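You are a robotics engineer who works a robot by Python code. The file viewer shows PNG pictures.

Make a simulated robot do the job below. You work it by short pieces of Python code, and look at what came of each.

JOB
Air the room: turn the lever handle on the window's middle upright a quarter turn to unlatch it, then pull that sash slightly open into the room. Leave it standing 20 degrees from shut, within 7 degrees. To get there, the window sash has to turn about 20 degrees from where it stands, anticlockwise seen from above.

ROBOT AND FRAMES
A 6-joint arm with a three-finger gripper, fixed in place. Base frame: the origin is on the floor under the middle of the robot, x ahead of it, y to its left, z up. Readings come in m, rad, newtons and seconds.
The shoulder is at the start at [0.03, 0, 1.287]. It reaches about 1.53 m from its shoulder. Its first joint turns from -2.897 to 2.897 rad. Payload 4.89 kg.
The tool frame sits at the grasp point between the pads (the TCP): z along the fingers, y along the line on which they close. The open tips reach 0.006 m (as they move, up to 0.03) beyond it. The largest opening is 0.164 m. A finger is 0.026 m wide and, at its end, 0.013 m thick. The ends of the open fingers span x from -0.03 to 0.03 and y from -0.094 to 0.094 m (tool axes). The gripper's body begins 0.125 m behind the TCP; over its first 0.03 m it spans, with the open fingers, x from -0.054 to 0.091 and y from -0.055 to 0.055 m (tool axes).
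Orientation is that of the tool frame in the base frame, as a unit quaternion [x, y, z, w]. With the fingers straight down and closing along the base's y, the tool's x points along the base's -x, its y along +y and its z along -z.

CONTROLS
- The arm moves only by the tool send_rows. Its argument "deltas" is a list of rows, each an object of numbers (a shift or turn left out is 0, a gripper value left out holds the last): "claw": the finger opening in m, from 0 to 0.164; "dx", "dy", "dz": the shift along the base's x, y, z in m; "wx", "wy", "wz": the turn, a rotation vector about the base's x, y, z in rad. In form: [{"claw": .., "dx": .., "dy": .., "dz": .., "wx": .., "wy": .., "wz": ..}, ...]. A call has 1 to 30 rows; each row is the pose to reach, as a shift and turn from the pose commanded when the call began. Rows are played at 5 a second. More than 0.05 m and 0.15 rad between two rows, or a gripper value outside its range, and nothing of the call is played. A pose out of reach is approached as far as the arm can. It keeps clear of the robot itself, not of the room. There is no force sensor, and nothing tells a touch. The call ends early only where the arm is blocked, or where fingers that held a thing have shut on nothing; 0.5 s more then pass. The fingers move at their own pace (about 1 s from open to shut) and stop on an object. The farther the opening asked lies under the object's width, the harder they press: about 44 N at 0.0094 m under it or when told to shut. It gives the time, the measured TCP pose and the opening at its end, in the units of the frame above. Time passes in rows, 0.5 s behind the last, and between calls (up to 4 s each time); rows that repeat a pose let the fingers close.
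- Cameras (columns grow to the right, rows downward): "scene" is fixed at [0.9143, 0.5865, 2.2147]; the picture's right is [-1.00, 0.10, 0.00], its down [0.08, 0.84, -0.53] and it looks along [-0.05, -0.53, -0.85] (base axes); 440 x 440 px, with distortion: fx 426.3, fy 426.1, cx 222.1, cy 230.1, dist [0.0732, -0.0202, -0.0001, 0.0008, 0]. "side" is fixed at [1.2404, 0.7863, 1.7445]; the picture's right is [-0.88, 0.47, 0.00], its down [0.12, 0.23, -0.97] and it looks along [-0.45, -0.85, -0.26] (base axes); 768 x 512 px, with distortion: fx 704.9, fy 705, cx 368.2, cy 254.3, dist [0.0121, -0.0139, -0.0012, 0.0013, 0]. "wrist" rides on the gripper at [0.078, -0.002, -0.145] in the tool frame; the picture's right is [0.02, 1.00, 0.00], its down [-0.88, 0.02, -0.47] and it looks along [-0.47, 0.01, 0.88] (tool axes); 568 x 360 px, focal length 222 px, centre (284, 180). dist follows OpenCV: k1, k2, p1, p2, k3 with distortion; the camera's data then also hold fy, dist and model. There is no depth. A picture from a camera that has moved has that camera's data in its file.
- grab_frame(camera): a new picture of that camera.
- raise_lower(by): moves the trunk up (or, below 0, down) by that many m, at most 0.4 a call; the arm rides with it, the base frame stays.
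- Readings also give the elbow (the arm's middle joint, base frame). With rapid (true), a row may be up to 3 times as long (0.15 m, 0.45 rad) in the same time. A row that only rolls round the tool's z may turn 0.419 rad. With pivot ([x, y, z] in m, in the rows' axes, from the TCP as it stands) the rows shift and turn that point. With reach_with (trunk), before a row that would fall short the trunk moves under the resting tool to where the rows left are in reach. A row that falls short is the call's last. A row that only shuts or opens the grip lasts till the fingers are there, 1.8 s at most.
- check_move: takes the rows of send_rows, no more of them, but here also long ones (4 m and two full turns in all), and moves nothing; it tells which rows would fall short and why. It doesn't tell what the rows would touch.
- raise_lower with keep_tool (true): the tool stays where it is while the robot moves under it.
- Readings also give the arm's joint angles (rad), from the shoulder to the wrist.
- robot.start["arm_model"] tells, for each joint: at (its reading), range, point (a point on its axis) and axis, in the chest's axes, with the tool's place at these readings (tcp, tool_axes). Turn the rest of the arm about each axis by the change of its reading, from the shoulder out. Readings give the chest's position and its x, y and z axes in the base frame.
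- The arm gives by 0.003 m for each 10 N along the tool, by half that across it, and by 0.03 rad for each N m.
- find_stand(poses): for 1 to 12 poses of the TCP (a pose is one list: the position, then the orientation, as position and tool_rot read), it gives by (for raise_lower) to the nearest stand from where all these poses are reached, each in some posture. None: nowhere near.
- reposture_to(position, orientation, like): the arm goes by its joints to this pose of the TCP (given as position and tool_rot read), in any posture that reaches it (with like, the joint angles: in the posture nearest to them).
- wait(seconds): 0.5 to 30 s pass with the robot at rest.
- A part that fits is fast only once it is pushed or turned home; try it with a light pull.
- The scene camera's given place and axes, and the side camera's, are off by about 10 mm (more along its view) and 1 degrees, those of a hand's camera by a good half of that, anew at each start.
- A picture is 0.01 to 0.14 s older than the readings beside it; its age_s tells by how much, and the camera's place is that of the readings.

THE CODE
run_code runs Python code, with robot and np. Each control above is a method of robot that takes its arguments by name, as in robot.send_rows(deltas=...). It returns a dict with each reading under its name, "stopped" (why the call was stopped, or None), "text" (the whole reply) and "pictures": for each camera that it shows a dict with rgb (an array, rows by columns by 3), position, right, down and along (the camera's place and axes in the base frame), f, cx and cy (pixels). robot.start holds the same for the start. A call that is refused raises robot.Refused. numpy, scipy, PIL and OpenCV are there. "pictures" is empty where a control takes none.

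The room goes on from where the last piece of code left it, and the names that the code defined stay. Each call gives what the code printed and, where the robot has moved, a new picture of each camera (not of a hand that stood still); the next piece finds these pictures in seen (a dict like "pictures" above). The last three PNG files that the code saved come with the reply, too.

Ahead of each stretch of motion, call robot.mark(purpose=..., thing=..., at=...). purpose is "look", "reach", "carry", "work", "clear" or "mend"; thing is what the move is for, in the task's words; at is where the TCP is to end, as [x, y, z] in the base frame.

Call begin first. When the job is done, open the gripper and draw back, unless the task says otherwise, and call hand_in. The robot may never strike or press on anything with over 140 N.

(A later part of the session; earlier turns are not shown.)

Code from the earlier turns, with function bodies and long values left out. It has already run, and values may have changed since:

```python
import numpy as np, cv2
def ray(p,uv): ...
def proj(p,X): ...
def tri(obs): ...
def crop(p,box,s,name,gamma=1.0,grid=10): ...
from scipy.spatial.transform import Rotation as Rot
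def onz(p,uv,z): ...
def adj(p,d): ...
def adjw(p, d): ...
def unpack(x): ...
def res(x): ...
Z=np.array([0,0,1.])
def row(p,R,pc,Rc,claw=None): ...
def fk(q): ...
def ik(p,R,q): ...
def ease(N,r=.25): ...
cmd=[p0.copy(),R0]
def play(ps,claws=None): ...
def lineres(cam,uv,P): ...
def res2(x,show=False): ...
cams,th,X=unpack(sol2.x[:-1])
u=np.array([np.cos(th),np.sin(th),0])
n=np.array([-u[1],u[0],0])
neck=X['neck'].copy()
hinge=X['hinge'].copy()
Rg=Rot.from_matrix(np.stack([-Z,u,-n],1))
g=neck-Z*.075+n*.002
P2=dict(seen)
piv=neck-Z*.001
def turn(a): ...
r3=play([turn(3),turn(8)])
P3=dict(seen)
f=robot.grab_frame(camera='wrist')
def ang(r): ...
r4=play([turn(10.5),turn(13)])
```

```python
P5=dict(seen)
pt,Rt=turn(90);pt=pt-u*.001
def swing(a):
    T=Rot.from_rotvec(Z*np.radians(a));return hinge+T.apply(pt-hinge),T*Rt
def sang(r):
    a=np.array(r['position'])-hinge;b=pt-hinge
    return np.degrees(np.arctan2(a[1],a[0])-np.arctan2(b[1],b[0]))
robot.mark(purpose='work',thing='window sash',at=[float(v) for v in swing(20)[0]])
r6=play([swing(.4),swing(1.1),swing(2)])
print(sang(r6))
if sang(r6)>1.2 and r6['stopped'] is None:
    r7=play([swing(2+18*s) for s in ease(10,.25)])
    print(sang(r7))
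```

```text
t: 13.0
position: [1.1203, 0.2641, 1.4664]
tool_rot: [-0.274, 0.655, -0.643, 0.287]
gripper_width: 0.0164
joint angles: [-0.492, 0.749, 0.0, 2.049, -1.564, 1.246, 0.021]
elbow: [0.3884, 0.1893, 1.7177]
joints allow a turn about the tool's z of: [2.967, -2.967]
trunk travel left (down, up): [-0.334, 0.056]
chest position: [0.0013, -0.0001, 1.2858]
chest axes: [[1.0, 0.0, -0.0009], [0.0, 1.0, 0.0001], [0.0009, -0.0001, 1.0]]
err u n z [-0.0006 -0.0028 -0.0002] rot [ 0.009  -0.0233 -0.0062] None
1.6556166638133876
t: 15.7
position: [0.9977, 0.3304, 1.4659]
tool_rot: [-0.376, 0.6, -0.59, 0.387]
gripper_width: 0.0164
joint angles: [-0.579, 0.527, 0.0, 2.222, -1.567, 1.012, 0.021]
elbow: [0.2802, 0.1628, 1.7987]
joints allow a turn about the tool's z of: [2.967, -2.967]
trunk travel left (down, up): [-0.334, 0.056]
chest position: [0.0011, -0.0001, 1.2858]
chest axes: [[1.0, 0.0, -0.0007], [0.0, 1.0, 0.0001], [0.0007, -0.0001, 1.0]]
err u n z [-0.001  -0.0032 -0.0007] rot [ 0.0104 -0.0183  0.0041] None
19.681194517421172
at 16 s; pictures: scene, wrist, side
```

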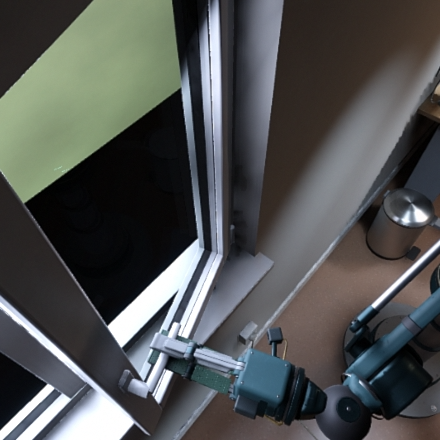

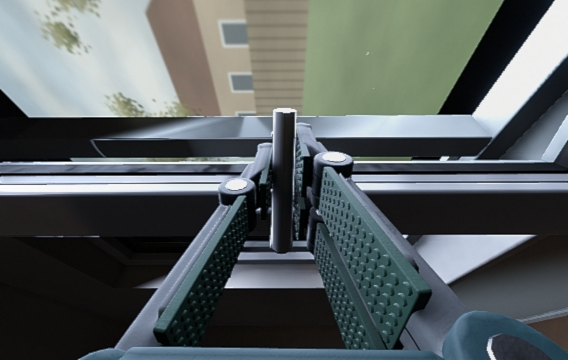

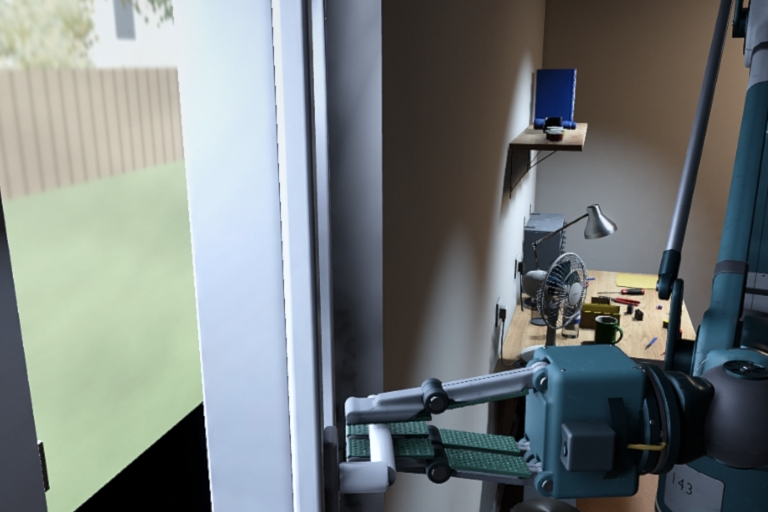

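```python
P7=dict(seen)
pe,Re=cmd[0].copy(),cmd[1];back=-Re.apply([0,0,.15])
robot.mark(purpose='clear',thing='lever handle',at=[float(v) for v in pe+back])
ss=ease(7,.35)
r8=play([(pe,Re)]+[(pe+back*s,Re) for s in ss],[.07]*8)
```

```text
t: 18.6
position: [0.8606, 0.3955, 1.4681]
tool_rot: [0.38, -0.595, 0.596, -0.383]
gripper_width: 0.0699
joint angles: [-0.749, 0.436, 0.0, 2.281, -1.574, 1.18, 0.003]
elbow: [0.2143, 0.1727, 1.8248]
joints allow a turn about the tool's z of: [2.967, -2.967]
trunk travel left (down, up): [-0.334, 0.056]
chest position: [0.0004, 0.0002, 1.2858]
chest axes: [[1.0, 0.0001, 0.0], [-0.0001, 1.0, 0.0001], [0.0, -0.0001, 1.0]]
err u n z [-0.0003 -0.0011  0.0015] rot [-0.0023 -0.0038  0.0033] None
at 19 s; pictures: scene, wrist, side
```

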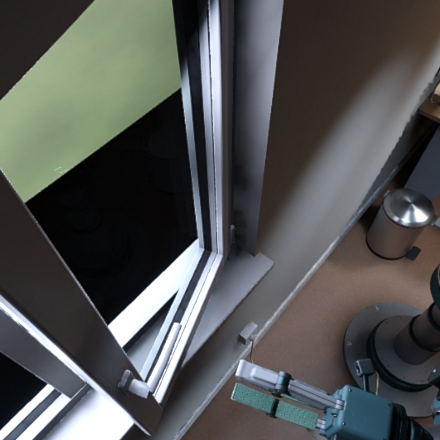

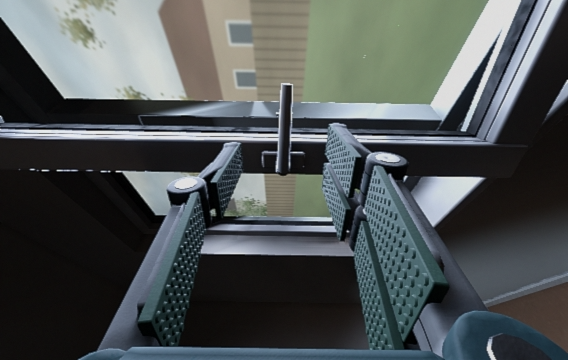

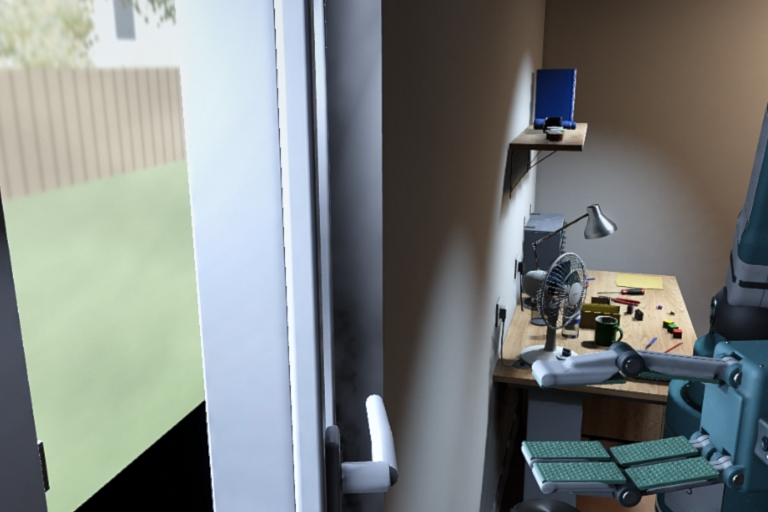

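```python
P8=dict(seen)
fs=robot.grab_frame(camera='side')['pictures']['side'];fc=robot.grab_frame(camera='scene')['pictures']['scene']
for a in(13,18,19,20,21,27):
    T=Rot.from_rotvec(Z*np.radians(a));P=hinge+T.apply(neck-hinge);Q=hinge+T.apply(X['st2']-hinge)
    print(a,proj(cams['sd'],P),proj(cams['sc'],P),proj(cams['sc'],Q))
for im in(P7['side'],P8['side'],fs):
    l=im['rgb'][295:305,170:230,2].mean(0);print('sash edge column',170+np.argmax(np.diff(l)))
crop(fs,(300,385,430,512),7,'a.png',.8);crop(fc,(100,310,210,440),7,'b.png',.7)
```

```text
13 [[299.8278 480.105 ]] [[114.409  379.3685]] [[126.7093 423.5319]]
18 [[364.4827 477.9753]] [[139.3867 389.2449]] [[144.0316 432.9858]]
19 [[377.3104 477.1735]] [[144.5772 390.9625]] [[147.6494 434.6881]]
20 [[390.0677 476.2496]] [[149.826  392.5903]] [[151.3146 436.3244]]
21 [[402.7397 475.2053]] [[155.1303 394.1267]] [[155.0253 437.8935]]
27 [[476.1882 466.539 ]] [[187.9426 401.3504]] [[178.141  445.8281]]
sash edge column 195
sash edge column 197
sash edge column 197
at 19 s; pictures: a.png, b.png
```

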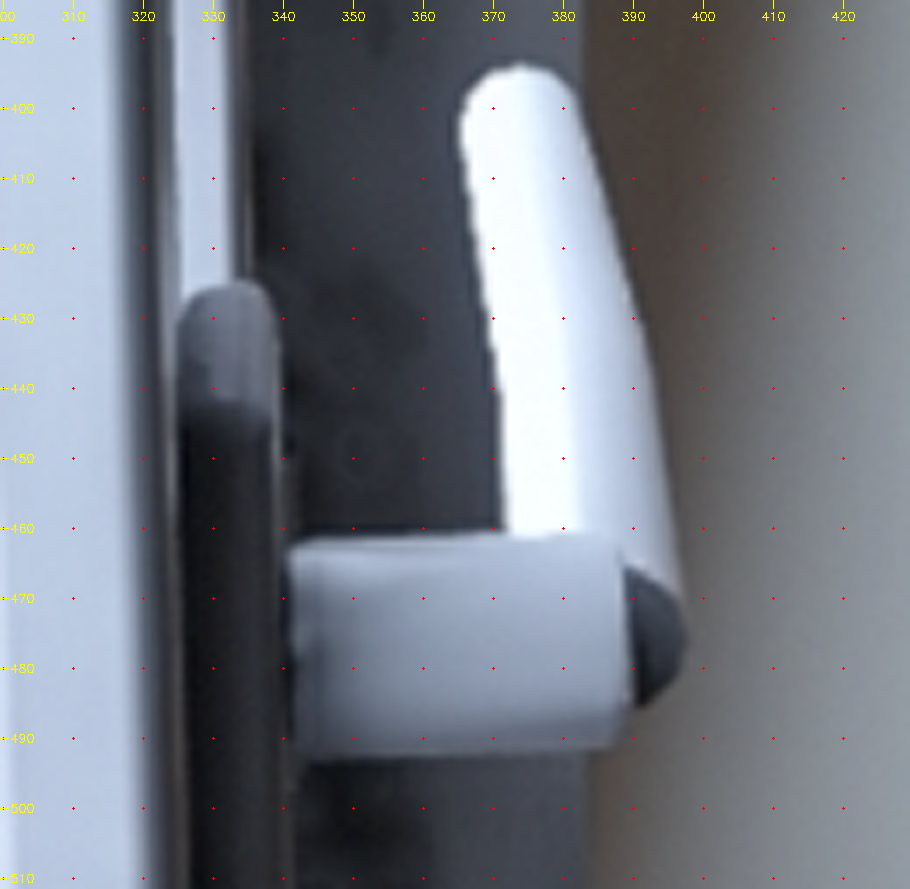

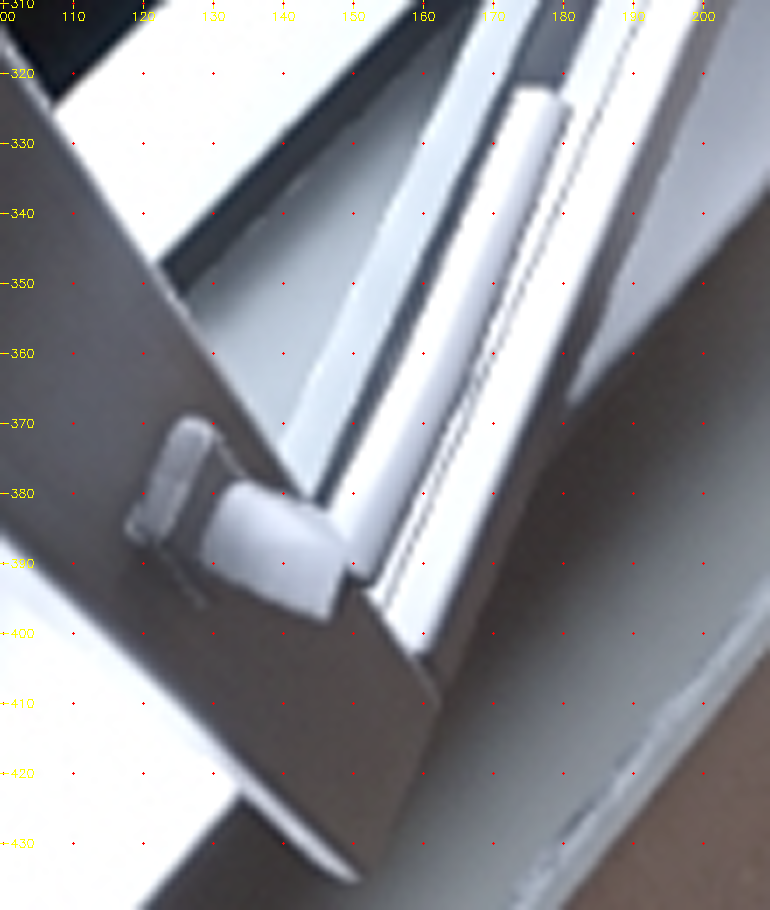

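Request:
hand_in()

```text
Handed in.
```

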